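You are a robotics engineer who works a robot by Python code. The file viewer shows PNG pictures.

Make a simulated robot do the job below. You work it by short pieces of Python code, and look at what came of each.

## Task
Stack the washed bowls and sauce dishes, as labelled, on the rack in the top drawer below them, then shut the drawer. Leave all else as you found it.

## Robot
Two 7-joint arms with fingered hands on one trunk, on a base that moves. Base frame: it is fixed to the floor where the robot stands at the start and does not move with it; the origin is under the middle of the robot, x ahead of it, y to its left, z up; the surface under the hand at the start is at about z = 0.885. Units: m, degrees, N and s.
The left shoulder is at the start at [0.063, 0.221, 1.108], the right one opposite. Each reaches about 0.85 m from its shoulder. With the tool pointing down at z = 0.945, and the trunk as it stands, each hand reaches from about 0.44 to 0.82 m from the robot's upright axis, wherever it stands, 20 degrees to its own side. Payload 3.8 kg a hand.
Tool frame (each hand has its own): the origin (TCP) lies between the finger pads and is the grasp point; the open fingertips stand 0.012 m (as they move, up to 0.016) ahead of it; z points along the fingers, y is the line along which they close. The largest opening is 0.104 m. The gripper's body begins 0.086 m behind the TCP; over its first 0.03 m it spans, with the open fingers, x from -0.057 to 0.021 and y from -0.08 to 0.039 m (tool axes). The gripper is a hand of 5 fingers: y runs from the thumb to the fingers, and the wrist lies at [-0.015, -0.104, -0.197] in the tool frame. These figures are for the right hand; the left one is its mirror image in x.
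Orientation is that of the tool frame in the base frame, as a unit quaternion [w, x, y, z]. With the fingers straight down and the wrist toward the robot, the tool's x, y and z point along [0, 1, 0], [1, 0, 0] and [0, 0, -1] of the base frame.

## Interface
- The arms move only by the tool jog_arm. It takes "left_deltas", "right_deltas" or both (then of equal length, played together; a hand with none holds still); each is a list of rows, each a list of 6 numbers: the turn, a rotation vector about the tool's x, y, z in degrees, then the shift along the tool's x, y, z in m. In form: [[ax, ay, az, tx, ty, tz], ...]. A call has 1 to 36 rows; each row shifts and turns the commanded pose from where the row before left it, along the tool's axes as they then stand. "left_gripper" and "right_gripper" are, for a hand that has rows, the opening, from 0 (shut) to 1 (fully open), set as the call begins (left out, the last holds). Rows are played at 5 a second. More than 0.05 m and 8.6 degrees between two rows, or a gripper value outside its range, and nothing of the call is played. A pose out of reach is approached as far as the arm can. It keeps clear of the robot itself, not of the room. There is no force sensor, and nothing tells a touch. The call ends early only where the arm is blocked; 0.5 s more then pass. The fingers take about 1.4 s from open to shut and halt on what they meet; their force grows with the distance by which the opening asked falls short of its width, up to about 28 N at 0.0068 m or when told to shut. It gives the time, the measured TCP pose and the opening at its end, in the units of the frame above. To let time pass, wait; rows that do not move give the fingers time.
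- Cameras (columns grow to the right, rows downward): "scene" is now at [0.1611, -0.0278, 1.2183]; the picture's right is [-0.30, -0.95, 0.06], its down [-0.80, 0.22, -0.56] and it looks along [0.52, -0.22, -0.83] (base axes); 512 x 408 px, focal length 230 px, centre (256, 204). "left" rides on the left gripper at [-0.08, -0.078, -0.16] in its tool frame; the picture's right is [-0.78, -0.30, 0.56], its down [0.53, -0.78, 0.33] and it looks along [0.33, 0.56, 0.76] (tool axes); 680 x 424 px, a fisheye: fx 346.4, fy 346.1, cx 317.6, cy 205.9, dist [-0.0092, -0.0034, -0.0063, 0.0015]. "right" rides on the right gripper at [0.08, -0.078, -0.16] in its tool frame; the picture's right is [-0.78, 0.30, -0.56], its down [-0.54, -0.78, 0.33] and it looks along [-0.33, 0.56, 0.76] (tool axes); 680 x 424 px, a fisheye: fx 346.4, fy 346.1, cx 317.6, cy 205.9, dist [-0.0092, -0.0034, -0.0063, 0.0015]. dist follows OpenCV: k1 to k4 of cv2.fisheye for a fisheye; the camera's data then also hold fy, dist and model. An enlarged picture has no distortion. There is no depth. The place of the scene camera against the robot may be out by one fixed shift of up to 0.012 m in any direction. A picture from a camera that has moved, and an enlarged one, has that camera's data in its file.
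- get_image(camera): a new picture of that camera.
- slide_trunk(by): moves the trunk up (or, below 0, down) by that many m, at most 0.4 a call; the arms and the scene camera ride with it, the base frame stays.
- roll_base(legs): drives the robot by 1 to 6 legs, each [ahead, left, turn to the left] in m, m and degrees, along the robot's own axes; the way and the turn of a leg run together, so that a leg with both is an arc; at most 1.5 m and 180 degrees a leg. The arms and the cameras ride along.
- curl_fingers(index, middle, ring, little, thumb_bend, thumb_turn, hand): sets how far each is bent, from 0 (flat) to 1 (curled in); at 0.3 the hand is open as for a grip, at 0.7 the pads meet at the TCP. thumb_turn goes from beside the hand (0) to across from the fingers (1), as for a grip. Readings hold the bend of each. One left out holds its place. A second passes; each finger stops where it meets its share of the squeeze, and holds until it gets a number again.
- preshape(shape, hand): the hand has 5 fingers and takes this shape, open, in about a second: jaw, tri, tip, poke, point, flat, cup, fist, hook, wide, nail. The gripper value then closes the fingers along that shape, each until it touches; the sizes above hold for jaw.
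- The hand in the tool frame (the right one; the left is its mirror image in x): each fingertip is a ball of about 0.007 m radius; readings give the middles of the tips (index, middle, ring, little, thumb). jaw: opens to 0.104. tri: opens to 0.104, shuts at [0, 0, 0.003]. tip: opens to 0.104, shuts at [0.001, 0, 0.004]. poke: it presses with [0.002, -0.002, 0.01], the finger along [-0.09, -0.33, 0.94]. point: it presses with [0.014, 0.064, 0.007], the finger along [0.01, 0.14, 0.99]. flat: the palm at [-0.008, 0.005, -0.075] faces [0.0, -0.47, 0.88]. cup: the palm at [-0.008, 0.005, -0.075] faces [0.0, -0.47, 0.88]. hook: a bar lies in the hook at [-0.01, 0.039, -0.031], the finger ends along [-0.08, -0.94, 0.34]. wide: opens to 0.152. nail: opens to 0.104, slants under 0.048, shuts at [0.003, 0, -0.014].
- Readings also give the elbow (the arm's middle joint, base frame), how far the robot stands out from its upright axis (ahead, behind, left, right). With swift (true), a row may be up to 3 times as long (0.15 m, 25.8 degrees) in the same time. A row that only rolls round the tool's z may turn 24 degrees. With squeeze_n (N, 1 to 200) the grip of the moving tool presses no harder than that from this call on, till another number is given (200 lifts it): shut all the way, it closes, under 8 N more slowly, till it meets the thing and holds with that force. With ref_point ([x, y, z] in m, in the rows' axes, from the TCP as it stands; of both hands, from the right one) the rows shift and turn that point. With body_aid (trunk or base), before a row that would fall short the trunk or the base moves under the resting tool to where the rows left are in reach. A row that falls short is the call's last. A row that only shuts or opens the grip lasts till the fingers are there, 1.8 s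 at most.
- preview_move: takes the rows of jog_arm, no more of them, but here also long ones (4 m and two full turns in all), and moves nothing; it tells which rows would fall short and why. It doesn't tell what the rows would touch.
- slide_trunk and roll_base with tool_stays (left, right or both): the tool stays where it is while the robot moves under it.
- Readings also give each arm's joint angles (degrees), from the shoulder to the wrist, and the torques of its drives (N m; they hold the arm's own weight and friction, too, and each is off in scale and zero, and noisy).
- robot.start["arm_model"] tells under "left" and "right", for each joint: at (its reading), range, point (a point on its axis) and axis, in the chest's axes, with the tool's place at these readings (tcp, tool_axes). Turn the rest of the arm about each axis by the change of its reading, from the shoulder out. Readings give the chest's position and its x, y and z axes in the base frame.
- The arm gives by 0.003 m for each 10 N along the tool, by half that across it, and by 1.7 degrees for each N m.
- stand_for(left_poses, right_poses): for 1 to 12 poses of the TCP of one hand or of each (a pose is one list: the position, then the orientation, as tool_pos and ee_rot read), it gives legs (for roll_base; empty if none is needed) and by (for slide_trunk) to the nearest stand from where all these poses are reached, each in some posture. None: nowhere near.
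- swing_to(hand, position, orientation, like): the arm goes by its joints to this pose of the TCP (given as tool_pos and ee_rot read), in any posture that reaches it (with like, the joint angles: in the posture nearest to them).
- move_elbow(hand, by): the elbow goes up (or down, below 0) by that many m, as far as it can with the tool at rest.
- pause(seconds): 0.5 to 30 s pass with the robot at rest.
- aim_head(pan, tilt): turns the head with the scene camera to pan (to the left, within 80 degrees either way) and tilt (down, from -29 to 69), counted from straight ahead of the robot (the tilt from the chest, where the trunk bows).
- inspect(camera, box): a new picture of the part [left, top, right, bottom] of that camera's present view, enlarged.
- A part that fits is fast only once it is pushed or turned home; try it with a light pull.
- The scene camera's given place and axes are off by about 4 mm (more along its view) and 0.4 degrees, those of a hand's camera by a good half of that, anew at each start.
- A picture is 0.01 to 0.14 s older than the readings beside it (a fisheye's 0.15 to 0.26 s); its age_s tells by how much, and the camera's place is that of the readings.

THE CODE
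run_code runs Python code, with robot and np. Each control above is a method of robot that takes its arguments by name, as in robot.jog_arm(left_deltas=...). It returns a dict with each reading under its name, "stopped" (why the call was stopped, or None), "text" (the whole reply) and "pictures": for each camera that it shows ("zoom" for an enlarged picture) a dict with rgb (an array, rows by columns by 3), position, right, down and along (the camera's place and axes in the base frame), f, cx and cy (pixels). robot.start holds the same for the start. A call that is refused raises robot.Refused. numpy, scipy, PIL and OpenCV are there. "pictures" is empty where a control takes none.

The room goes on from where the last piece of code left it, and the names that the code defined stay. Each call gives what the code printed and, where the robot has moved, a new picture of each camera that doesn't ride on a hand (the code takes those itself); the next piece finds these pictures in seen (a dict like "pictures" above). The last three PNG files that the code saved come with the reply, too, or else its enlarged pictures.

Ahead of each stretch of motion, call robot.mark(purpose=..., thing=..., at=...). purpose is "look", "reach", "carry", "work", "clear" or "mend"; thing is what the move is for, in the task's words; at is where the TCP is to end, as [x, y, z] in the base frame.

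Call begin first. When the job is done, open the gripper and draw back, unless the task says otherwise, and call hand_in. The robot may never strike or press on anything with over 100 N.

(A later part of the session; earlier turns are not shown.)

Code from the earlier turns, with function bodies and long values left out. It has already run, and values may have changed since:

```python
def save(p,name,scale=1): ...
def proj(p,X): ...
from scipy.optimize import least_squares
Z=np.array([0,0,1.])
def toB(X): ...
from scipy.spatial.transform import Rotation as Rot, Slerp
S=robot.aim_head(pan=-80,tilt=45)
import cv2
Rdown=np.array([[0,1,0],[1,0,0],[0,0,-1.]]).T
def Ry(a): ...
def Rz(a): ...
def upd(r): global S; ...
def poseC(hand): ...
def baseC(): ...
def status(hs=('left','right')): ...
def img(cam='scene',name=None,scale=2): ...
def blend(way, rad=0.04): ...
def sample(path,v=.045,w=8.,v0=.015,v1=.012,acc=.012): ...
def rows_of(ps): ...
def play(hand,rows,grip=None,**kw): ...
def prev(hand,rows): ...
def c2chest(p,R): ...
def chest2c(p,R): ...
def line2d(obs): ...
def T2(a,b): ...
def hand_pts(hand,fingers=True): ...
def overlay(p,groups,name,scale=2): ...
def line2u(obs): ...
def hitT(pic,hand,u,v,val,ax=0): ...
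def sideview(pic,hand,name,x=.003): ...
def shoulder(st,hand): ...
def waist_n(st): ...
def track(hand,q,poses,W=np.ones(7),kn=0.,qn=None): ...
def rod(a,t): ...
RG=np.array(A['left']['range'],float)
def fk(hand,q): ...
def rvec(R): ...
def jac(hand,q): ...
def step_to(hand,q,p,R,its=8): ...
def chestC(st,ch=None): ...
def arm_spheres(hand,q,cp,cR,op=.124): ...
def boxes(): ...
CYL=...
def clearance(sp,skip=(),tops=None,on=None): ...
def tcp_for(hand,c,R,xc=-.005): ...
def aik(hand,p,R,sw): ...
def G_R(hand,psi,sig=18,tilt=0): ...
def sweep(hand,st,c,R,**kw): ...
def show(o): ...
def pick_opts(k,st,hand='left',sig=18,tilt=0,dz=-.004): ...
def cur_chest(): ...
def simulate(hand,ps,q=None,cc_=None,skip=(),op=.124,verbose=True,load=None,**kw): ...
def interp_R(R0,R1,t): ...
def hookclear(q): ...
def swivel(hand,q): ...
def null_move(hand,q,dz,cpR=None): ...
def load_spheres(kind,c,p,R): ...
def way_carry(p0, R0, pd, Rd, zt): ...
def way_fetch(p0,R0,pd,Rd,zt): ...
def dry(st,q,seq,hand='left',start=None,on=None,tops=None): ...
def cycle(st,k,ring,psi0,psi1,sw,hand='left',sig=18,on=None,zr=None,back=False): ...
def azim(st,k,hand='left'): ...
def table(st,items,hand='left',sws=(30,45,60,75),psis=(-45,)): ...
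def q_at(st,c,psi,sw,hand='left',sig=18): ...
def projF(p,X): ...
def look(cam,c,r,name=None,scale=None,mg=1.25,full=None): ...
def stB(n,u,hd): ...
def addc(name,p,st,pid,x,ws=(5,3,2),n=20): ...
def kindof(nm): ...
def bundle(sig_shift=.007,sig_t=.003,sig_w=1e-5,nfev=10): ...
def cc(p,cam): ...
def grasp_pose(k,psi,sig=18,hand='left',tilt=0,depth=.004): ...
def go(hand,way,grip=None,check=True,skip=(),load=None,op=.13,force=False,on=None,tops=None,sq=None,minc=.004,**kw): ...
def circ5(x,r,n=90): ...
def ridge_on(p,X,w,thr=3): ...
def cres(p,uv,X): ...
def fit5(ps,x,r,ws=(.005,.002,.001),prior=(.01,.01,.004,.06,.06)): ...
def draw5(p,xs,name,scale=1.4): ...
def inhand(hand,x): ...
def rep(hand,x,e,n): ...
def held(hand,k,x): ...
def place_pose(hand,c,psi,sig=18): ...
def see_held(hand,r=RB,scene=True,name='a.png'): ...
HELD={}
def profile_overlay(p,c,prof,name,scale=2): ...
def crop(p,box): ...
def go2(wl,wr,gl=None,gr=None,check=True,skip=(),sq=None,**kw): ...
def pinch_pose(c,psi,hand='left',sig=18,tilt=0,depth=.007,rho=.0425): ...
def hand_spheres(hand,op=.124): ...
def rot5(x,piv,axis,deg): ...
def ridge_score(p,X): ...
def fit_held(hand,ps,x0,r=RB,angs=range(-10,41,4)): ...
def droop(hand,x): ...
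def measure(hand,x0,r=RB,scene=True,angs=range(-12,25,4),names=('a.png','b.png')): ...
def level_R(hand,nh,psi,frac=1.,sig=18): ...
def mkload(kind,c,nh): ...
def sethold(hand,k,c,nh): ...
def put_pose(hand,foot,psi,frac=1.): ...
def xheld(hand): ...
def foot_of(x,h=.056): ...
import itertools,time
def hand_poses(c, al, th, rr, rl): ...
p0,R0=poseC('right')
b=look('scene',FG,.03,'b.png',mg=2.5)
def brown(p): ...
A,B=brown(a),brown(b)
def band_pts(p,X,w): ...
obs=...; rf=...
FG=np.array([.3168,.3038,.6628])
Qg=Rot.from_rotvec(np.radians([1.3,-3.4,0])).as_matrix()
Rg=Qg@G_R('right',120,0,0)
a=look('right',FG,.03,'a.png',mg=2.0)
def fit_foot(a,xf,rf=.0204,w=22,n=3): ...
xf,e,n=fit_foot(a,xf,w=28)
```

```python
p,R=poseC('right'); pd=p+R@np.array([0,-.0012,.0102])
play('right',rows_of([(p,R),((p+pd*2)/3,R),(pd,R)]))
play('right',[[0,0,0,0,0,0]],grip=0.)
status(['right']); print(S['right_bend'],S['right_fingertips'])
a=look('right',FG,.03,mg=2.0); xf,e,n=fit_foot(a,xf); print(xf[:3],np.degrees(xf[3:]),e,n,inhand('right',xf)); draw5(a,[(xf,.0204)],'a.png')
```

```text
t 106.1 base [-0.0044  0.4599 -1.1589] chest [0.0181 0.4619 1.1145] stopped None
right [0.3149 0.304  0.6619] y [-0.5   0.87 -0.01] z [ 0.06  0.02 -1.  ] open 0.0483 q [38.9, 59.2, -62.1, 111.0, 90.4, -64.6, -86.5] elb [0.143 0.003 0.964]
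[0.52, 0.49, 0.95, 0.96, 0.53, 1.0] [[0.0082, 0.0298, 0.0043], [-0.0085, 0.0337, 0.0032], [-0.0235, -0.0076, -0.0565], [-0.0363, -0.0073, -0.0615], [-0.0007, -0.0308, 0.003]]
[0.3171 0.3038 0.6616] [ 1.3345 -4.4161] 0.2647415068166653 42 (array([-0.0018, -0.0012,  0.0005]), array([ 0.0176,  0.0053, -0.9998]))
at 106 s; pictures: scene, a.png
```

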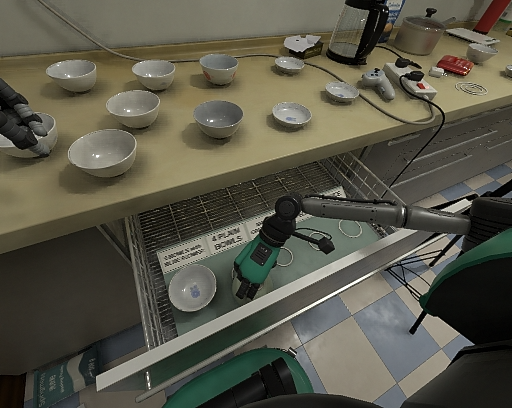

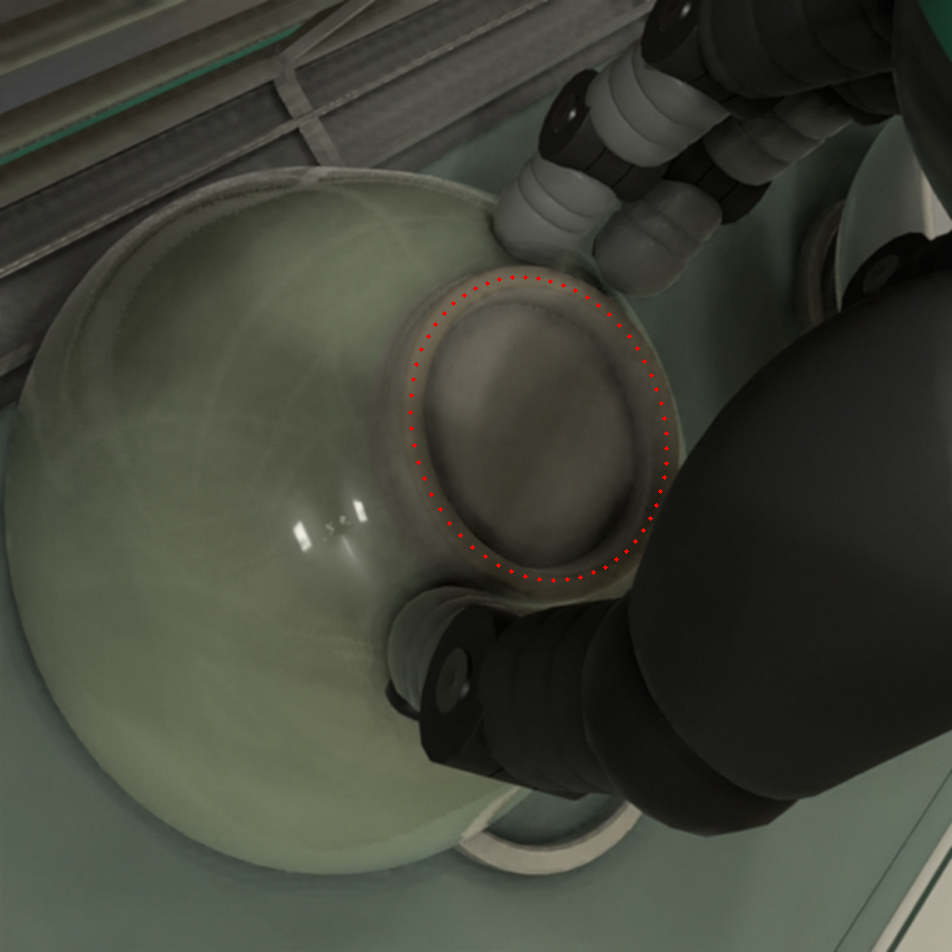

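```python
p,R=poseC('right')
play('right',[[0,0,0,0,0,-.001]]*3)
print(S['time'],poseC('right')[0],S['right_bend'],S['right_fingertips'])
a=look('right',FG,.03,mg=2.0); xf,e,n=fit_foot(a,xf); print(xf[:3],np.degrees(xf[3:]),e,n,inhand('right',xf)); draw5(a,[(xf,.0204)],'a.png')
```

```text
107.2 [0.3144 0.3033 0.6646] [0.51, 0.5, 0.95, 0.96, 0.59, 1.0] [[0.0088, 0.0309, 0.0036], [-0.0091, 0.033, 0.0047], [-0.0235, -0.0076, -0.0565], [-0.0363, -0.0073, -0.0615], [-0.0004, -0.0234, 0.003]]
[0.3141 0.3084 0.6624] [-0.3719 -5.9308] 0.36652570677001756 38 (array([-0.0021,  0.0046,  0.0023]), array([ 0.0255,  0.0462, -0.9986]))
at 107 s; pictures: scene, a.png
```

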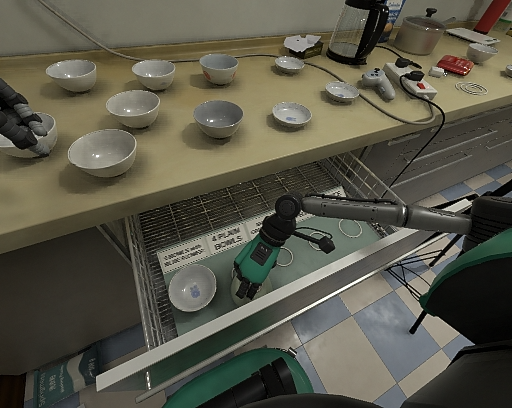

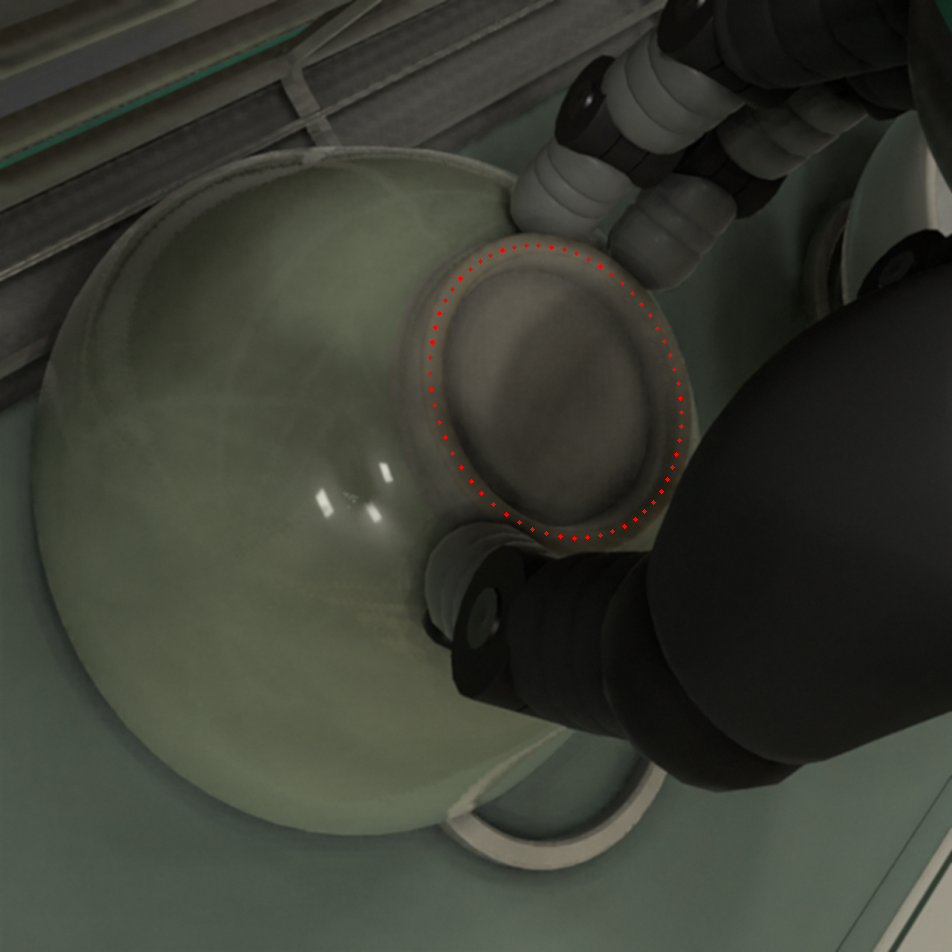

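```python
def rf_(tag):
    global xf
    p,R=poseC('right'); 
    a=look('right',p+R@np.array([0,.004,.002]),.03,mg=2.0); x0=xf.copy(); x0[:3]=p+R@cf
    xf,e,n=fit_foot(a,x0); c,nr=inhand('right',xf); print(tag,S['time'],xf[:3],np.degrees(xf[3:]).round(1),'e %.2f'%e,n,(c*1000).round(1),nr.round(3),S['right_fingertips'][:2],S['right_fingertips'][4]); return a
cf=inhand('right',xf)[0]
play('right',[[0,0,0,0,0,-.003],[0,0,0,0,0,-.005],[0,0,0,0,0,-.004]])
a=rf_('lift'); draw5(a,[(xf,.0204)],'a.png')
upd(robot.pause(seconds=2))
a=rf_('2s'); draw5(a,[(xf,.0204)],'b.png')
```

```text
lift 108.3 [0.3141 0.3108 0.6717] [-1.3 -6.8] e 0.52 42 [-2.1  6.5  5.5] [ 0.031  0.068 -0.997] [[0.0102, 0.0303, 0.0041], [-0.0083, 0.0323, 0.0042]] [-0.0003, -0.0207, 0.0036]
2s 110.3 [0.3136 0.3085 0.6741] [-1.9 -5.8] e 0.50 38 [-0.9  4.7  2.7] [ 0.011  0.069 -0.998] [[0.0102, 0.0303, 0.0041], [-0.0083, 0.0323, 0.0042]] [-0.0003, -0.0207, 0.0036]
at 110 s; pictures: scene, a.png, b.png
```

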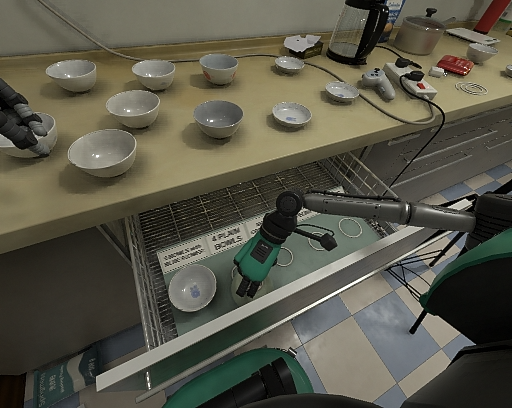

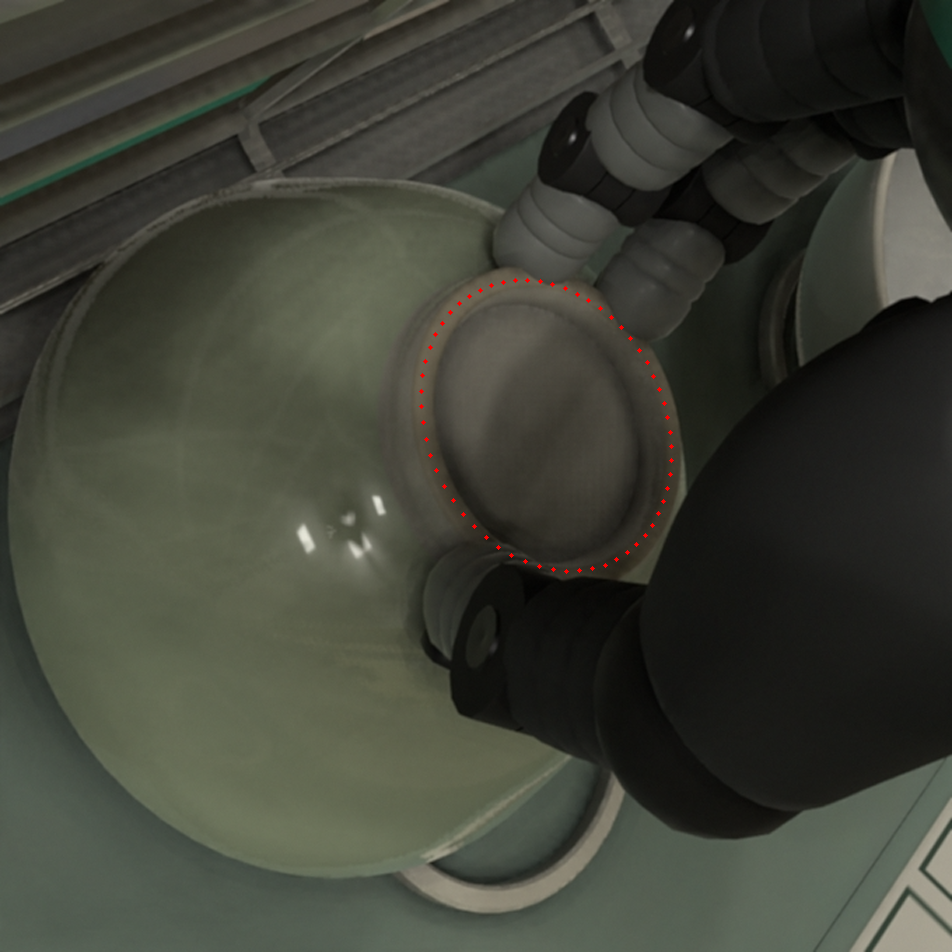

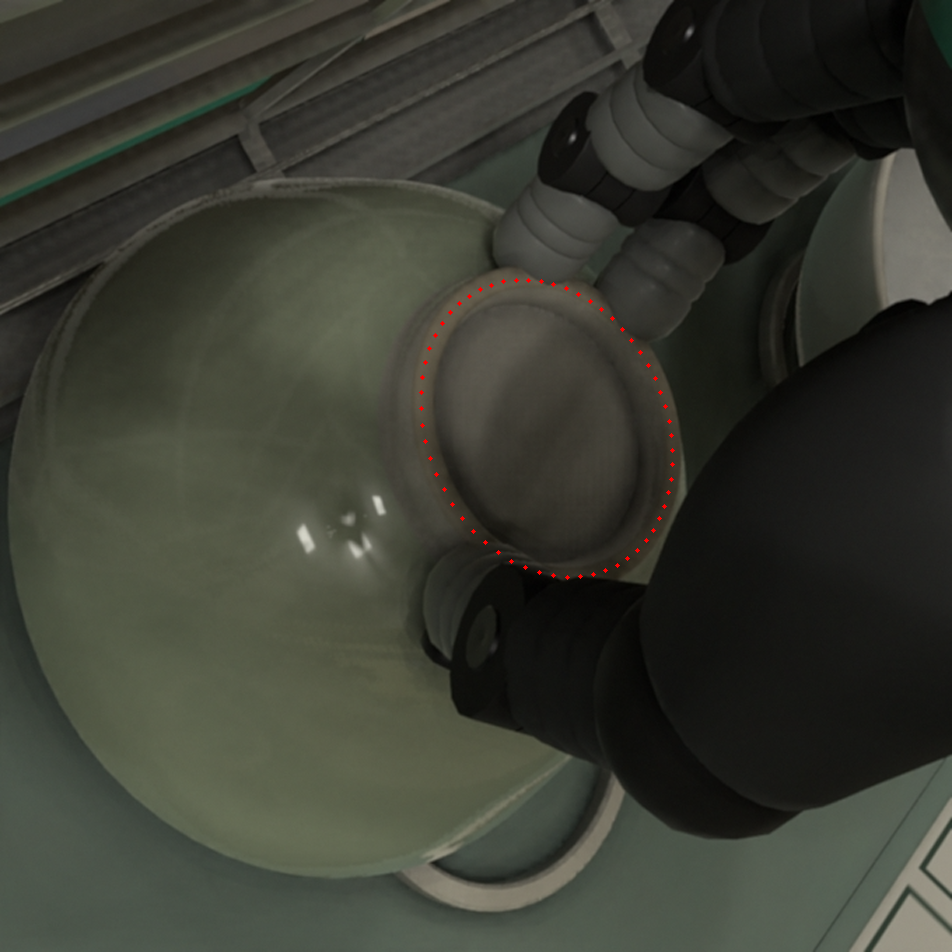

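```python
NH=np.array([-.30,.13,-.945]); NH/=np.linalg.norm(NH); CH=np.array([.003,.0375,-.0165])
def mir(v,hand): return np.array(v)*[1 if hand=='left' else -1,1,1]
def hand_in_bowl(hand,nh=None):
    # tool orientation in a bowl frame (z axis up, x from the pinch to the centre)
    return level_R(hand,mir(NH,hand) if nh is None else nh,0)
aG=-inhand('right',xf)[1]; cG=inhand('right',xf)[0]+.056*aG
loadG=mkload('b',cG,aG)
def hand_poses(c,al,th,rr,rl,back=0):
    Rr=Rz(al)@Ry(-th)@Rz(rr)@Rdown; pr=np.array(c)-Rr@cG; a=Rr@aG
    up=Z-a*(a@Z); up/=np.linalg.norm(up); B=np.stack([up,np.cross(a,up),a],1)@Rz(rl); Rl=B@hand_in_bowl('left')
    return (pr,Rr),(np.array(c)-Rl@CH+a*back,Rl)
def mindist(A,B): return (np.linalg.norm(A[:,None,:3]-B[None,:,:3],axis=2)-A[:,None,3]-B[None,:,3]).min()
pr0=poseC('right'); pl0=poseC('left'); cp,cR=cur_chest(); CYL.pop('Ginv',None)
out=[]
for c in [(.40,.42,1.02),(.45,.42,1.08),(.45,.36,1.05),(.5,.40,1.1)]:
  for al in (70,90):
    for th in (70,85):
      for rr in (15,40):
        (pr,Rr),_=hand_poses(c,al,th,rr,0)
        ps=sample(blend([pr0,(np.array([.335,.30,.93]),pr0[1],.08),(pr,Rr)]))
        q,w,e,lw,Q=simulate('right',ps,skip=('tray','s1'),verbose=False,load=loadG); mg=np.minimum(Q-RG[:,0],RG[:,1]-Q).min()
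        if e>.002 or w[0]<.015 or mg<4: continue
        for rl in (-35,0,35):
            _,(pl,Rl)=hand_poses(c,al,th,rr,rl); _,(pb,_R)=hand_poses(c,al,th,rr,rl,.05)
            ps2=sample(blend([pl0,(pb,Rl,0),(pl,Rl)])); q2,w2,e2,_,Q2=simulate('left',ps2,verbose=False); mg2=np.minimum(Q2-RG[:,0],RG[:,1]-Q2).min()
            if e2<.002 and w2[0]>.015: print(c,al,th,rr,rl,'rows',len(ps),len(ps2),'cl %.0f %s %.0f | %.0f %s mg %.0f %.0f'%(w[0]*1000,w[1],lw[0]*1000,w2[0]*1000,w2[1],mg,mg2),q.round(),q2.round())
```

```text
at 110 s; pictures: none, as the robot has not moved
```

```python
for c in [(.40,.42,1.02),(.45,.42,1.08),(.5,.40,1.1)]:
  for al in (70,90):
    for th,rr in ((70,15),(85,35)):
        (pr,Rr),_=hand_poses(c,al,th,rr,0)
        ps=sample(blend([pr0,(np.array([.335,.30,.93]),pr0[1],.08),(pr,Rr)]))
        print(c,al,th,rr,'R',end=''); simulate('right',ps,skip=('tray','s1'),load=loadG)
        for rl in (-35,0,35):
            _,(pl,Rl)=hand_poses(c,al,th,rr,rl); _,(pb,_R)=hand_poses(c,al,th,rr,rl,.05)
            ps2=sample(blend([pl0,(pb,Rl,0),(pl,Rl)])); print('      L',rl,end=''); simulate('left',ps2)
```

```text
(0.4, 0.42, 1.02) 70 70 15 R  rows 18 clear 22 panel sph 17 row 0 | load 7 fwire 0| err 0.1 | lim j5 0 | dq 16 | q [   6.   62.   -3.  130.  164.  -43. -105.] elb [ 0.06 -0.02  0.97]
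      L -35  rows 26 clear -74 F sph 13 row 21 | load 9000 None None| err 69.5 | lim j6 1 | dq 38 | q [  49.   -5.  -35.   61.  159. -114. -117.] elb [0.26 0.64 0.9 ]
      L 0  rows 24 clear -38 counter sph 15 row 20 | load 9000 None None| err 0.1 | lim j6 4 | dq 22 | q [  32.  -18.  -13.   61.  148. -108.  -80.] elb [0.19 0.58 0.86]
      L 35  rows 21 clear -36 panel sph 7 row 17 | load 9000 None None| err 0.1 | lim j2 5 | dq 15 | q [  7. -18. -13.  89. 140. -81. -48.] elb [0.07 0.58 0.83]
(0.4, 0.42, 1.02) 70 85 35 R  rows 19 clear 22 panel sph 17 row 0 | load 7 fwire 0| err 0.1 | lim j5 0 | dq 13 | q [  12.   51.  -11.  119.  164.  -62. -130.] elb [0.08 0.02 0.92]
      L -35  rows 26 clear -70 F sph 11 row 23 | load 9000 None None| err 40.5 | lim j6 0 | dq 19 | q [  60.    3.  -48.   54.  161. -115. -118.] elb [0.3  0.67 0.93]
      L 0  rows 23 clear -57 counter sph 14 row 18 | load 9000 None None| err 0.1 | lim j6 7 | dq 15 | q [  34.  -11.  -15.   67.  141. -105.  -75.] elb [0.2  0.62 0.86]
      L 35  rows 20 clear -29 panel sph 7 row 19 | load 9000 None None| err 0.1 | lim j4 14 | dq 12 | q [ 11.  -9. -13.  94. 133. -79. -43.] elb [0.09 0.63 0.82]
(0.4, 0.42, 1.02) 90 70 15 R  rows 17 clear 22 panel sph 17 row 0 | load 7 fwire 0| err 0.1 | lim j5 0 | dq 9 | q [ 36.  55. -27. 109. 164. -67. -98.] elb [0.15 0.   0.96]
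      L -35  rows 25 clear -78 F sph 13 row 24 | load 9000 None None| err 0.1 | lim j6 7 | dq 15 | q [ 61.  12. -63.  60.   0. 104.  33.] elb [0.3  0.71 0.93]
      L 0  rows 23 clear -16 counter sph 14 row 22 | load 9000 None None| err 0.2 | lim j4 7 | dq 19 | q [ 49.  14. -65.  71.  17.  93.  52.] elb [0.25 0.72 0.89]
      L 35  rows 21 clear 15 sideL sph 13 row 17 | load 9000 None None| err 0.1 | lim j4 6 | dq 22 | q [ 35.  22. -65.  93.  32.  72.  64.] elb [0.19 0.76 0.86]
(0.4, 0.42, 1.02) 90 85 35 R  rows 19 clear 22 panel sph 17 row 0 | load 7 fwire 0| err 0.1 | lim j5 0 | dq 8 | q [  36.   44.  -26.   99.  164.  -84. -119.] elb [0.17 0.05 0.92]
      L -35  rows 24 clear -58 F sph 11 row 23 | load 9000 None None| err 0.1 | lim j6 6 | dq 32 | q [  44.   -1.  -21.   68.  137. -106. -114.] elb [0.25 0.66 0.88]
      L 0  rows 22 clear -30 counter sph 13 row 19 | load 9000 None None| err 0.1 | lim j4 9 | dq 29 | q [ 25.  -5. -16.  81. 141. -90. -88.] elb [0.16 0.64 0.83]
      L 35  rows 19 clear -30 panel sph 8 row 18 | load 9000 None None| err 0.1 | lim j4 7 | dq 26 | q [  3.  -8. -16. 103. 135. -66. -61.] elb [0.05 0.63 0.82]
(0.45, 0.42, 1.08) 70 70 15 R  rows 18 clear 22 panel sph 17 row 0 | load 7 fwire 0| err 0.1 | lim j5 0 | dq 7 | q [ 31.  62. -17. 122. 164. -41. -95.] elb [ 0.12 -0.02  0.98]
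      L -35  rows 26 clear -57 F sph 11 row 21 | load 9000 None None| err 73.6 | lim j6 2 | dq 29 | q [  58.   -9.  -28.   54.  160. -113. -110.] elb [0.29 0.62 0.93]
      L 0  rows 24 clear -80 F sph 13 row 20 | load 9000 None None| err 0.1 | lim j2 3 | dq 18 | q [  43.  -20.   -8.   56.  148. -104.  -76.] elb [0.23 0.57 0.89]
      L 35  rows 21 clear -39 panel sph 6 row 17 | load 9000 None None| err 0.1 | lim j2 1 | dq 12 | q [ 17. -22. -10.  89. 137. -74. -41.] elb [0.12 0.57 0.84]
(0.45, 0.42, 1.08) 70 85 35 R  rows 19 clear 22 panel sph 17 row 0 | load 7 fwire 0| err 0.1 | lim j5 0 | dq 8 | q [  30.   49.  -17.  113.  164.  -59. -120.] elb [0.14 0.02 0.93]
      L -35  rows 26 clear -23 F sph 11 row 21 | load 9000 None None| err 57.8 | lim j6 1 | dq 25 | q [  67.   -2.  -40.   50.  161. -114. -109.] elb [0.32 0.65 0.96]
      L 0  rows 23 clear -84 F sph 11 row 21 | load 9000 None None| err 0.1 | lim j6 10 | dq 14 | q [  45.  -13.  -10.   60.  141. -102.  -70.] elb [0.24 0.61 0.89]
      L 35  rows 20 clear -36 counter sph 13 row 16 | load 9000 None None| err 0.1 | lim j2 11 | dq 10 | q [ 22. -12. -10.  92. 131. -74. -36.] elb [0.14 0.61 0.83]
(0.45, 0.42, 1.08) 90 70 15 R  rows 17 clear 22 panel sph 17 row 0 | load 7 fwire 0| err 0.1 | lim j5 7 | dq 8 | q [ 50.  46. -27.  99. 157. -69. -85.] elb [0.2  0.03 0.96]
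      L -35  rows 25 clear -56 F sph 12 row 23 | load 9000 None None| err 0.2 | lim j6 5 | dq 20 | q [ 73.   8. -68.  48.  11. 107.  36.] elb [0.33 0.69 0.98]
      L 0  rows 23 clear -59 counter sph 13 row 20 | load 9000 None None| err 0.2 | lim j4 10 | dq 22 | q [ 60.  14. -68.  67.  26.  91.  54.] elb [0.29 0.72 0.93]
      L 35  rows 21 clear -34 panel sph 7 row 17 | load 9000 None None| err 0.1 | lim j2 1 | dq 33 | q [ 12. -22. -13.  93. 140. -67. -62.] elb [0.09 0.57 0.84]
(0.45, 0.42, 1.08) 90 85 35 R  rows 19 clear 22 panel sph 17 row 0 | load 7 fwire 0| err 0.1 | lim j5 1 | dq 8 | q [  49.   38.  -27.   89.  163.  -84. -111.] elb [0.22 0.07 0.93]
      L -35  rows 24 clear -23 F sph 11 row 22 | load 9000 None None| err 0.1 | lim j6 6 | dq 24 | q [  57.   -5.  -17.   56.  138. -107. -110.] elb [0.29 0.65 0.93]
      L 0  rows 22 clear -40 F sph 13 row 21 | load 9000 None None| err 0.1 | lim j4 12 | dq 21 | q [ 35.  -8. -12.  76. 140. -87. -82.] elb [0.21 0.63 0.86]
      L 35  rows 19 clear -17 panel sph 6 row 18 | load 9000 None None| err 0.1 | lim j4 11 | dq 19 | q [ 13. -11. -13. 102. 131. -60. -52.] elb [0.1  0.62 0.82]
(0.5, 0.4, 1.1) 70 70 15 R  rows 18 clear 22 panel sph 17 row 0 | load 7 fwire 0| err 0.1 | lim j5 8 | dq 7 | q [ 43.  55. -20. 110. 156. -48. -86.] elb [0.16 0.   0.97]
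      L -35  rows 26 clear -43 F sph 10 row 20 | load 9000 None None| err 97.3 | lim j6 0 | dq 27 | q [  65.  -14.  -22.   44.  156. -115. -109.] elb [0.3  0.6  0.97]
      L 0  rows 24 clear -80 F sph 14 row 19 | load 9000 None None| err 2.1 | lim j6 0 | dq 17 | q [  64.  -18.  -17.   26.  161. -110.  -86.] elb [0.3  0.58 0.97]
      L 35  rows 21 clear -56 counter sph 13 row 17 | load 9000 None None| err 0.1 | lim j2 0 | dq 12 | q [ 29. -23.  -7.  77. 139. -74. -44.] elb [0.17 0.56 0.86]
(0.5, 0.4, 1.1) 70 85 35 R  rows 19 clear 22 panel sph 17 row 0 | load 7 fwire 0| err 0.1 | lim j5 2 | dq 7 | q [  41.   45.  -20.  100.  162.  -64. -115.] elb [0.18 0.04 0.94]
      L -35  rows 26 clear -27 Bf sph 13 row 18 | load 9000 None None| err 87.7 | lim j6 0 | dq 29 | q [  73.   -5.  -41.   41.  163. -115. -110.] elb [0.33 0.63 0.99]
      L 0  rows 23 clear -53 F sph 10 row 20 | load 9000 None None| err 0.1 | lim j6 3 | dq 15 | q [  63.  -16.   -7.   34.  140. -108.  -76.] elb [0.3  0.59 0.96]
      L 35  rows 20 clear -41 F sph 14 row 18 | load 9000 None None| err 0.1 | lim j2 8 | dq 10 | q [ 33. -15.  -7.  80. 130. -74. -37.] elb [0.19 0.6  0.86]
(0.5, 0.4, 1.1) 90 70 15 R  rows 17 clear 22 panel sph 17 row 0 | load 7 fwire 0| err 0.1 | lim j5 9 | dq 7 | q [ 60.  40. -28.  84. 155. -76. -83.] elb [0.24 0.06 0.98]
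      L -35  rows 25 clear -48 F sph 17 row 24 | load 9000 None None| err 34.0 | lim j6 3 | dq 29 | q [ 75.  -4. -45.  27.  -7. 112.  46.] elb [0.33 0.63 1.  ]
      L 0  rows 23 clear -86 F sph 13 row 20 | load 9000 None None| err 0.1 | lim j4 13 | dq 28 | q [ 69.   4. -70.  48.  31.  96.  59.] elb [0.32 0.67 0.96]
      L 35  rows 21 clear -30 panel sph 6 row 16 | load 9000 None None| err 0.1 | lim j2 0 | dq 28 | q [ 24. -23. -11.  82. 143. -65. -65.] elb [0.15 0.56 0.85]
(0.5, 0.4, 1.1) 90 85 35 R  rows 19 clear 22 panel sph 17 row 0 | load 7 fwire 0| err 0.1 | lim j5 4 | dq 7 | q [  59.   32.  -27.   74.  160.  -91. -107.] elb [0.26 0.09 0.96]
      L -35  rows 24 clear -24 F sph 17 row 21 | load 9000 None None| err 2.6 | lim j6 0 | dq 22 | q [  82.   -6.  -45.   19.  163. -115. -126.] elb [0.34 0.62 1.03]
      L 0  rows 22 clear -67 F sph 11 row 20 | load 9000 None None| err 0.1 | lim j2 11 | dq 19 | q [ 48. -12. -10.  60. 139. -89. -85.] elb [0.26 0.61 0.9 ]
      L 35  rows 19 clear -21 panel sph 5 row 18 | load 9000 None None| err 0.1 | lim j2 8 | dq 18 | q [ 24. -15. -11.  91. 130. -59. -52.] elb [0.15 0.6  0.84]
at 110 s; pictures: none, as the robot has not moved
```

```python
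rng=np.random.default_rng(0); qr0=np.array(S['right_joint angles']); ql0=np.array(S['left_joint angles'])
def best_ik(hand,p,R,q0,sws=(-10,10,30,50,70)):
    b=None
    for sw in sws:
        for q in aik(hand,cR.T@(p-cp),cR.T@R,sw):
            mg=np.minimum(q-RG[:,0],RG[:,1]-q).min()
            if mg<10: continue
            d=np.linalg.norm((q-q0)*[1,1,1,1,.8,.8,.6])
            if b is None or d<b[0]: b=(d,q,sw)
    return b
cand=[]; t0=time.time()
while time.time()-t0<50:
    c=np.array([rng.uniform(.3,.5),rng.uniform(.25,.6),rng.uniform(.95,1.15)]); al=rng.uniform(20,170); th=rng.uniform(70,150); rr=rng.uniform(-180,180)
    (pr,Rr),_=hand_poses(c,al,th,rr,0); br=best_ik('right',pr,Rr,qr0)
    if br is None or br[0]>130: continue
    spr=arm_spheres('right',br[1],cp,cR)
    if clearance(spr)[0]<.025: continue
    for rl in range(-180,180,20):
        _,(pl,Rl)=hand_poses(c,al,th,rr,rl)
        if abs(np.sin(np.radians(rl))*np.sin(np.radians(th)))>.65: continue
        bl=best_ik('left',pl,Rl,ql0)
        if bl is None: continue
        spl=arm_spheres('left',bl[1],cp,cR)
        if clearance(spl)[0]<.025: continue
        cand.append((br[0]+bl[0],c,al,th,rr,rl,br,bl,Rr[2,0]))
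cand.sort(key=lambda t:t[0]); print(len(cand))
for t in cand[:25]: print('%.0f'%t[0],t[1].round(2),'al %.0f th %.0f rr %.0f rl %.0f'%t[2:6],'xz %.2f'%t[8],t[6][1].round(),t[6][2],t[7][1].round(),t[7][2])
```

```text
1414
110 [0.48 0.52 1.09] al 48 th 106 rr 120 rl 140 xz -0.83 [  40.   44.  -28.  131.  101.  -42. -155.] 50 [ 60.  29. -13. 109.  94. -98.  95.] 30
110 [0.46 0.56 1.03] al 44 th 87 rr 94 rl 140 xz -1.00 [  42.   41.  -37.  132.   92.  -39. -119.] 50 [ 43.  32.  -5. 104. 109. -96.  89.] 30
112 [0.46 0.56 1.03] al 44 th 87 rr 94 rl 160 xz -1.00 [  42.   41.  -37.  132.   92.  -39. -119.] 50 [ 62.  45. -29.  98. 118. -96. 100.] 50
114 [0.47 0.54 1.14] al 54 th 106 rr 111 rl 140 xz -0.90 [  50.   41.  -32.  124.  116.  -45. -155.] 50 [ 64.  32. -11. 111.  96. -99. 104.] 30
114 [0.49 0.51 1.13] al 51 th 83 rr 115 rl 140 xz -0.90 [  66.   40.  -31.  120.  106.  -66. -125.] 50 [ 57.  31. -12. 105. 107. -88. 105.] 30
117 [0.48 0.6  1.1 ] al 39 th 89 rr 94 rl 140 xz -1.00 [ 57.  32. -44. 130.  72. -38. -94.] 50 [  58.   36.   -8.   93.  117. -104.   88.] 30
118 [0.45 0.5  0.98] al 58 th 85 rr 144 rl 160 xz -0.59 [  42.   44.  -27.  130.   91.  -72. -160.] 50 [ 41.  27. -13. 116.  89. -93. 119.] 30
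119 [0.47 0.43 1.1 ] al 60 th 87 rr 125 rl 140 xz -0.81 [  54.   50.  -19.  117.  121.  -77. -156.] 50 [ 54.  23. -19. 118.  84. -80. 119.] 30
119 [0.49 0.51 1.13] al 51 th 83 rr 115 rl 160 xz -0.90 [  66.   40.  -31.  120.  106.  -66. -125.] 50 [  70.   27.  -18.   94.  106. -102.  120.] 30
120 [0.48 0.52 1.09] al 48 th 106 rr 120 rl 160 xz -0.83 [  40.   44.  -28.  131.  101.  -42. -155.] 50 [ 80.  38. -35. 102. 103. -98. 111.] 50
121 [0.46 0.59 1.11] al 60 th 99 rr 107 rl 140 xz -0.95 [  56.   35.  -40.  119.  116.  -49. -150.] 50 [ 48.  39.   2. 119. 101. -95. 106.] 30
121 [0.49 0.4  1.08] al 52 th 85 rr 108 rl 140 xz -0.95 [  44.   52.  -12.  116.  126.  -72. -146.] 50 [ 57.  19. -24. 105.  90. -78. 107.] 30
122 [0.49 0.55 1.13] al 52 th 137 rr 174 rl 120 xz -0.07 [  42.   38.  -50.  130.   11.  -16. -138.] 50 [ 62.  32. -10. 118.  80. -99.  72.] 30
123 [0.48 0.37 1.06] al 40 th 74 rr 122 rl 140 xz -0.81 [  55.   73.  -23.  128.  121.  -63. -136.] 70 [ 57.  16. -28.  95. 104. -79.  97.] 30
124 [0.46 0.59 1.11] al 60 th 99 rr 107 rl 160 xz -0.95 [  56.   35.  -40.  119.  116.  -49. -150.] 50 [ 69.  53. -22. 111. 111. -94. 119.] 50
124 [0.48 0.46 1.09] al 49 th 76 rr 163 rl 140 xz -0.28 [  88.   54.  -48.  127.   98.  -78. -147.] 70 [ 51.  26. -16. 109. 101. -79. 107.] 30
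124 [0.45 0.5  0.98] al 58 th 85 rr 144 rl 140 xz -0.59 [  42.   44.  -27.  130.   91.  -72. -160.] 50 [ 27.  29.  -7. 123.  89. -78.  99.] 30
125 [0.45 0.5  0.98] al 58 th 85 rr 144 rl -180 xz -0.59 [  42.   44.  -27.  130.   91.  -72. -160.] 50 [ 62.  38. -35. 105. 104. -92. 132.] 50
125 [0.49 0.55 1.13] al 52 th 137 rr 174 rl 140 xz -0.07 [  42.   38.  -50.  130.   11.  -16. -138.] 50 [ 79.  42. -29. 117.  83. -99.  95.] 50
126 [0.47 0.43 1.1 ] al 60 th 87 rr 125 rl 160 xz -0.81 [  54.   50.  -19.  117.  121.  -77. -156.] 50 [ 66.  19. -22. 108.  87. -96. 133.] 30
126 [0.47 0.54 1.14] al 54 th 106 rr 111 rl 160 xz -0.90 [  50.   41.  -32.  124.  116.  -45. -155.] 50 [ 85.  41. -33. 102. 106. -99. 118.] 50
126 [0.46 0.57 1.06] al 60 th 82 rr 146 rl 160 xz -0.56 [  69.   29.  -40.  121.   87.  -79. -144.] 50 [ 49.  35.  -4. 110. 103. -99. 122.] 30
127 [0.49 0.4  1.12] al 63 th 71 rr 45 rl 140 xz -0.66 [ 50.  50. -18. 108. 146. -60. -99.] 50 [ 51.  22. -21. 114.  89. -63. 124.] 30
127 [0.47 0.58 1.1 ] al 51 th 71 rr 98 rl 160 xz -0.94 [  72.   29.  -39.  116.   99.  -64. -100.] 50 [  59.   35.   -9.   94.  119. -103.  118.] 30
127 [0.47 0.58 1.1 ] al 51 th 71 rr 98 rl 140 xz -0.94 [  72.   29.  -39.  116.   99.  -64. -100.] 50 [ 44.  36.  -1. 104. 121. -89. 103.] 30
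at 110 s; pictures: none, as the robot has not moved
```

```python
sethold('left','G',CH,NH)
def side_load(ps,hand):
    nh=HELD[hand]['n']; t=np.cross(nh,[0,1.,0]); t/=np.linalg.norm(t); return max(abs((R@t)[2]) for p,R in ps)
for c in [(.47,.42,1.08),(.49,.40,1.11),(.48,.47,1.06)]:
  for al in (62,75):
    for th,rr in ((72,20),(72,35),(82,30)):
        (pr,Rr),_=hand_poses(c,al,th,rr,0)
        ps=sample(blend([pr0,(np.array([.338,.30,.80]),pr0[1],.03),(np.array([.345,.30,.95]),interp_R(pr0[1],Rr,.1),.07),(pr,Rr)]))
        q,w,e,lw,Q=simulate('right',ps,skip=('tray','s1','fwire'),verbose=False,load=loadG); mg=np.minimum(Q-RG[:,0],RG[:,1]-Q).min()
        for rl in (145,165):
            _,(pl,Rl)=hand_poses(c,al,th,rr,rl); _,(pb,_R)=hand_poses(c,al,th,rr,rl,.05)
            ps2=sample(blend([pl0,(pb,Rl,0),(pl,Rl)])); q2,w2,e2,_,Q2=simulate('left',ps2,verbose=False); mg2=np.minimum(Q2-RG[:,0],RG[:,1]-Q2).min()
            d=mindist(arm_spheres('right',q,cp,cR),arm_spheres('left',q2,cp,cR))
            if max(e,e2)<.002: print(c,al,th,rr,rl,'rows',len(ps),len(ps2),'cl %.0f %.0f %s| %.0f %s mg %.0f %.0f d %.0f'%(w[0]*1000,lw[0]*1000,lw[1],w2[0]*1000,w2[1],mg,mg2,d*1000),q.round(),q2.round())
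```

```text
(0.47, 0.42, 1.08) 62 72 20 145 rows 19 19 cl 22 24 panel| 36 F mg 0 12 d 49 [  29.   62.  -16.  124.  164.  -35. -103.] [ 38.   5.  -7. 118.  79. -84. 122.]
(0.47, 0.42, 1.08) 62 72 20 165 rows 19 19 cl 22 24 panel| 33 F mg 0 4 d 51 [  29.   62.  -16.  124.  164.  -35. -103.] [ 50.   3.  -8. 107.  83. -99. 137.]
(0.47, 0.42, 1.08) 62 72 35 145 rows 18 19 cl 23 24 panel| 36 F mg 7 12 d 50 [  36.   59.  -19.  119.  157.  -46. -107.] [ 39.   5.  -7. 118.  79. -85. 122.]
(0.47, 0.42, 1.08) 62 72 35 165 rows 18 19 cl 23 24 panel| 34 F mg 7 4 d 51 [  36.   59.  -19.  119.  157.  -46. -107.] [  51.    3.   -8.  106.   83. -100.  136.]
(0.47, 0.42, 1.08) 62 82 30 145 rows 20 18 cl 22 24 panel| 47 F mg 0 11 d 50 [  26.   53.  -14.  119.  164.  -46. -119.] [ 44.   7. -10. 118.  75. -89. 122.]
(0.47, 0.42, 1.08) 62 82 30 165 rows 20 18 cl 22 24 panel| 45 F mg 0 2 d 51 [  26.   53.  -14.  119.  164.  -46. -119.] [  55.    3.  -10.  107.   78. -104.  136.]
(0.47, 0.42, 1.08) 75 72 20 145 rows 19 19 cl 22 24 panel| 35 panel mg 5 14 d 49 [ 41.  53. -22. 110. 159. -54. -95.] [ 32.   3. -10. 129.  63. -79. 131.]
(0.47, 0.42, 1.08) 75 72 20 165 rows 19 20 cl 22 24 panel| 33 F mg 5 7 d 51 [ 41.  53. -22. 110. 159. -54. -95.] [ 45.   2.  -8. 119.  71. -94. 145.]
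(0.47, 0.42, 1.08) 75 72 35 145 rows 18 19 cl 23 24 panel| 35 panel mg 10 14 d 50 [  47.   49.  -24.  104.  154.  -65. -103.] [ 33.   3. -10. 128.  64. -79. 130.]
(0.47, 0.42, 1.08) 75 72 35 165 rows 18 20 cl 23 24 panel| 34 F mg 10 7 d 51 [  47.   49.  -24.  104.  154.  -65. -103.] [ 46.   3.  -8. 118.  72. -95. 145.]
(0.47, 0.42, 1.08) 75 82 30 145 rows 19 18 cl 23 24 panel| 46 panel mg 1 13 d 50 [  39.   47.  -22.  104.  163.  -63. -112.] [ 39.   6. -12. 128.  60. -85. 132.]
(0.47, 0.42, 1.08) 75 82 30 165 rows 19 19 cl 23 24 panel| 44 F mg 1 5 d 51 [  39.   47.  -22.  104.  163.  -63. -112.] [  51.    3.  -11.  117.   67. -101.  146.]
(0.49, 0.4, 1.11) 62 72 20 145 rows 19 19 cl 23 24 panel| 39 panel mg 1 12 d 49 [ 36.  62. -17. 119. 163. -38. -97.] [ 46.   1.  -9. 113.  76. -84. 124.]
(0.49, 0.4, 1.11) 62 72 20 165 rows 19 19 cl 23 24 panel| 52 F mg 1 3 d 51 [ 36.  62. -17. 119. 163. -38. -97.] [ 58.  -1.  -9. 100.  80. -99. 137.]
(0.49, 0.4, 1.11) 62 72 35 145 rows 18 19 cl 23 24 panel| 42 panel mg 9 11 d 50 [  43.   58.  -19.  113.  155.  -49. -102.] [ 47.   2.  -9. 112.  77. -85. 124.]
(0.49, 0.4, 1.11) 62 72 35 165 rows 18 19 cl 23 24 panel| 52 F mg 9 3 d 51 [  43.   58.  -19.  113.  155.  -49. -102.] [  58.   -0.   -9.  100.   81. -100.  137.]
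(0.49, 0.4, 1.11) 62 82 30 145 rows 20 18 cl 22 24 panel| 60 panel mg 0 11 d 50 [  32.   53.  -14.  114.  164.  -48. -113.] [ 51.   3. -11. 112.  73. -90. 123.]
(0.49, 0.4, 1.11) 62 82 30 165 rows 20 18 cl 22 24 panel| 63 F mg 0 2 d 51 [  32.   53.  -14.  114.  164.  -48. -113.] [  63.   -0.  -11.  100.   76. -104.  136.]
(0.49, 0.4, 1.11) 75 72 20 145 rows 19 19 cl 22 24 panel| 23 panel mg 6 14 d 49 [ 47.  52. -22. 104. 158. -57. -90.] [ 41.   0. -12. 123.  60. -79. 134.]
(0.49, 0.4, 1.11) 75 72 20 165 rows 19 20 cl 22 24 panel| 52 F mg 6 6 d 51 [ 47.  52. -22. 104. 158. -57. -90.] [ 52.  -1. -10. 112.  69. -94. 147.]
(0.49, 0.4, 1.11) 75 72 35 145 rows 18 19 cl 23 24 panel| 26 panel mg 10 13 d 50 [ 53.  48. -23.  98. 154. -69. -99.] [ 41.   1. -12. 123.  61. -80. 133.]
(0.49, 0.4, 1.11) 75 72 35 165 rows 18 20 cl 23 24 panel| 52 F mg 10 6 d 51 [ 53.  48. -23.  98. 154. -69. -99.] [ 53.  -1. -10. 111.  69. -95. 146.]
(0.49, 0.4, 1.11) 75 82 30 145 rows 19 18 cl 23 24 panel| 44 panel mg 1 12 d 50 [  45.   46.  -21.   99.  163.  -65. -107.] [ 47.   2. -14. 122.  58. -86. 134.]
(0.49, 0.4, 1.11) 75 82 30 165 rows 19 19 cl 23 24 panel| 63 F mg 1 4 d 51 [  45.   46.  -21.   99.  163.  -65. -107.] [  58.   -0.  -13.  110.   65. -101.  147.]
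(0.48, 0.47, 1.06) 62 72 20 145 rows 19 19 cl 22 24 panel| 21 F mg 16 13 d 49 [ 34.  51. -24. 123. 148. -31. -95.] [ 36.  10.  -2. 117.  86. -86. 117.]
(0.48, 0.47, 1.06) 62 72 20 165 rows 19 19 cl 22 24 panel| 19 F mg 16 4 d 51 [ 34.  51. -24. 123. 148. -31. -95.] [  48.    9.   -3.  106.   88. -101.  132.]
(0.48, 0.47, 1.06) 62 72 35 145 rows 18 19 cl 23 24 panel| 22 F mg 19 13 d 50 [  39.   49.  -25.  118.  144.  -42. -102.] [ 36.  10.  -2. 116.  87. -87. 116.]
(0.48, 0.47, 1.06) 62 72 35 165 rows 18 19 cl 23 24 panel| 19 F mg 19 4 d 51 [  39.   49.  -25.  118.  144.  -42. -102.] [  49.    9.   -4.  105.   89. -102.  131.]
(0.48, 0.47, 1.06) 62 82 30 145 rows 20 18 cl 22 24 panel| 32 F mg 9 12 d 50 [  30.   44.  -22.  117.  155.  -42. -117.] [ 40.  12.  -4. 117.  82. -90. 116.]
(0.48, 0.47, 1.06) 62 82 30 165 rows 20 18 cl 22 24 panel| 30 F mg 9 3 d 51 [  30.   44.  -22.  117.  155.  -42. -117.] [  53.   10.   -6.  107.   83. -106.  131.]
(0.48, 0.47, 1.06) 75 72 20 145 rows 19 19 cl 22 24 panel| 22 F mg 15 15 d 49 [ 43.  44. -26. 109. 149. -51. -93.] [ 29.   8.  -2. 128.  72. -80. 125.]
(0.48, 0.47, 1.06) 75 72 20 165 rows 19 20 cl 22 24 panel| 19 F mg 15 8 d 51 [ 43.  44. -26. 109. 149. -51. -93.] [ 42.   8.  -3. 118.  78. -95. 140.]
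(0.48, 0.47, 1.06) 75 72 35 145 rows 18 19 cl 23 24 panel| 23 F mg 17 15 d 50 [  48.   41.  -27.  103.  147.  -61. -102.] [ 30.   8.  -2. 127.  73. -80. 124.]
(0.48, 0.47, 1.06) 75 72 35 165 rows 18 20 cl 23 24 panel| 20 F mg 17 7 d 51 [  48.   41.  -27.  103.  147.  -61. -102.] [ 42.   8.  -3. 117.  78. -96. 140.]
(0.48, 0.47, 1.06) 75 82 30 145 rows 19 18 cl 23 24 panel| 33 F mg 9 14 d 50 [  40.   38.  -26.  103.  155.  -60. -112.] [ 35.  11.  -5. 128.  68. -85. 126.]
(0.48, 0.47, 1.06) 75 82 30 165 rows 19 19 cl 23 24 panel| 31 F mg 9 6 d 51 [  40.   38.  -26.  103.  155.  -60. -112.] [  47.    9.   -6.  117.   73. -101.  141.]
at 110 s; pictures: none, as the robot has not moved
```

```python
HO=((.50,.43,1.095),72,74,30,148)
(pr,Rr),(pl,Rl)=hand_poses(*HO); pb=hand_poses(*HO,.06)[1][0]
cf=inhand('right',xf)[0]
robot.mark(purpose='mend',thing='overturned green-sided bowl',at=list(map(float,toB(pr))))
upd(robot.curl_fingers(hand='left',index=.75,middle=.76,ring=0,little=0,thumb_bend=.5))
ok=go('right',[(np.array([.335,.297,.765]),pr0[1])],skip=('tray','s1','fwire'),load=loadG,v=.03,acc=.008)
a=rf_('up'); draw5(a,[(xf,.0204)],'a.png'); print(S['left_bend'],S['left_fingertips'])
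```

```text
rows 6 clear 22 panel sph 17 row 0 | load 24 panel 0| err 0.1 | lim j4 25 | dq 2 | q [ 47.  64. -55. 119.  99. -74. -79.] elb [ 0.15 -0.01  1.  ]
up 113.9 [0.3339 0.3016 0.761 ] [-1.2 -5.1] e 0.47 42 [-1.4  3.5  2.7] [ 0.006  0.051 -0.999] [[0.0089, 0.0301, 0.0037], [-0.0093, 0.0315, 0.0036]] [-0.0016, -0.0208, 0.0027]
[0.75, 0.76, 0.0, 0.0, 0.48, 1.0] [[-0.0051, -0.004, -0.0027], [0.01, -0.0039, -0.0073], [0.0334, 0.0969, -0.0244], [0.0529, 0.0766, -0.0385], [-0.0003, -0.0337, 0.0028]]
at 114 s; pictures: scene, a.png
```

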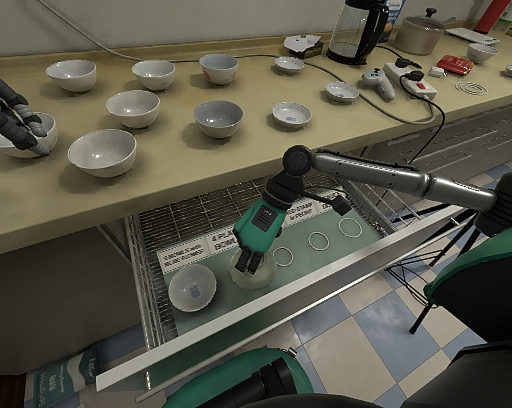

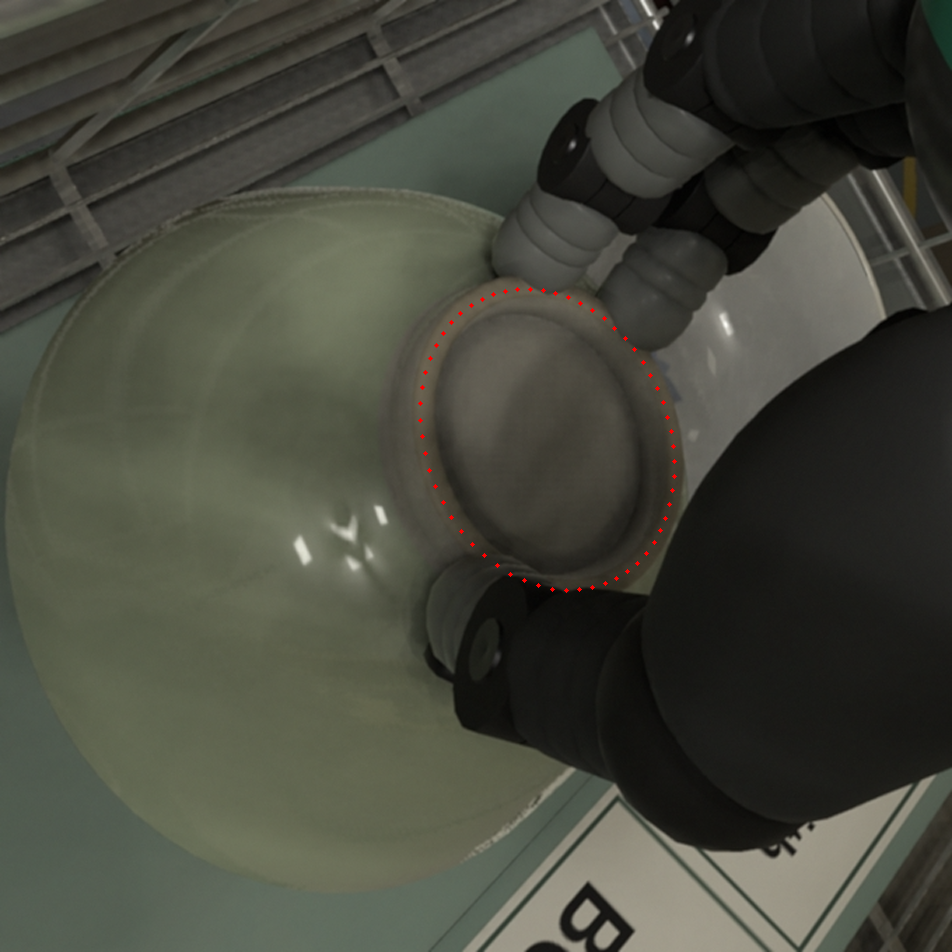

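```python
def stretch(ps,n):
    t=np.linspace(0,len(ps)-1,n); P=np.array([a[0] for a in ps]); Rr=Slerp(np.arange(len(ps)),Rot.from_matrix([a[1] for a in ps]))(t).as_matrix()
    return list(zip(np.stack([np.interp(t,np.arange(len(ps)),P[:,k]) for k in range(3)],1),Rr))
def check2(pl,pr,loadl=None,loadr=None,skip=(),**kw):
    a=simulate('left',pl,skip=skip,load=loadl,**kw); b=simulate('right',pr,skip=skip,load=loadr,**kw); cp,cR=cur_chest(); dm=(9,0)
    for i,(ql,qr) in enumerate(zip(a[4],b[4])):
        L=arm_spheres('left',ql,cp,cR); R_=arm_spheres('right',qr,cp,cR)
        if loadl is not None: L=np.vstack([L,np.c_[loadl[:,:3]@pl[i][1].T+pl[i][0],loadl[:,3]]])
        if loadr is not None: R_=np.vstack([R_,np.c_[loadr[:,:3]@pr[i][1].T+pr[i][0],loadr[:,3]]])
        dm=min(dm,(mindist(L,R_),i))
    print('  between %.0f row %d'%(dm[0]*1000,dm[1]))
    return min(a[1][0],b[1][0])>.003 and max(a[2],b[2])<.002 and min(a[3][0],b[3][0])>.004 and dm[0]>.012
def play2(pl,pr,**kw):
    rl,rr=rows_of(pl),rows_of(pr); k=int(np.ceil(len(rl)/36)); m=int(np.ceil(len(rl)/k))
    for i in range(0,len(rl),m):
        if upd(robot.jog_arm(left_deltas=rl[i:i+m],right_deltas=rr[i:i+m],**(kw if i==0 else {})))['stopped']: return False
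    return True
aG=-inhand('right',xf)[1]; cG=inhand('right',xf)[0]+.056*aG; loadG=mkload('b',cG,aG)
(pr,Rr),(pl,Rl)=hand_poses(*HO); pb=hand_poses(*HO,.06)[1][0]
p0,R0=poseC('right'); pl0=poseC('left')
mid=(np.array([.365,.31,.96]),interp_R(R0,Rr,.42)); midl=(pl0[0]*.55+pb*.45+[0,0,.015],interp_R(pl0[1],Rl,.45))
PR1=sample(blend([(p0,R0),(np.array([.345,.297,.88]),interp_R(R0,Rr,.1),.06),mid]),v=.035,w=6,acc=.008); PL1=stretch(sample(blend([pl0,midl]),w=6),len(PR1))
if check2(PL1,PR1,loadr=loadG): play2(PL1,PR1)
status()
a=rf_('half'); draw5(a,[(xf,.0204)],'a.png')
```

```text
rows 11 clear 64 F sph 28 row 0 | load 9000 None None| err 0.1 | lim j6 12 | dq 3 | q [  61.   25.  -14.  108.   68. -103.   88.] elb [0.29 0.8  0.96]
  rows 11 clear 62 panel sph 22 row 0 | load 27 fwire 0| err 0.1 | lim j4 21 | dq 7 | q [ 46.  76. -34. 121. 141. -69. -92.] elb [ 0.12 -0.04  1.05]
  between 190 row 11
t 116.6 base [-0.0044  0.4599 -1.1589] chest [0.0184 0.4618 1.1143] stopped None
left [0.5162 0.5292 1.0715] y [ 0.84  0.12 -0.53] z [-0.2  -0.84 -0.5 ] open 0.0164 q [61.5, 29.0, -16.7, 108.4, 71.3, -99.9, 88.7] elb [0.283 0.814 0.963]
right [0.367  0.3097 0.9615] y [-0.43  0.8   0.42] z [ 0.14  0.52 -0.84] open 0.0364 q [45.6, 76.0, -33.3, 120.2, 140.6, -69.4, -92.2] elb [ 0.116 -0.039  1.051]
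half 116.6 [0.3677 0.3151 0.9627] [ 28.  -10.7] e 0.56 31 [-2.7  4.4  1.9] [ 0.01   0.066 -0.998] [[0.0086, 0.0295, 0.0044], [-0.0093, 0.0315, 0.0036]] [-0.0016, -0.0208, 0.0027]
at 117 s; pictures: scene, a.png
```

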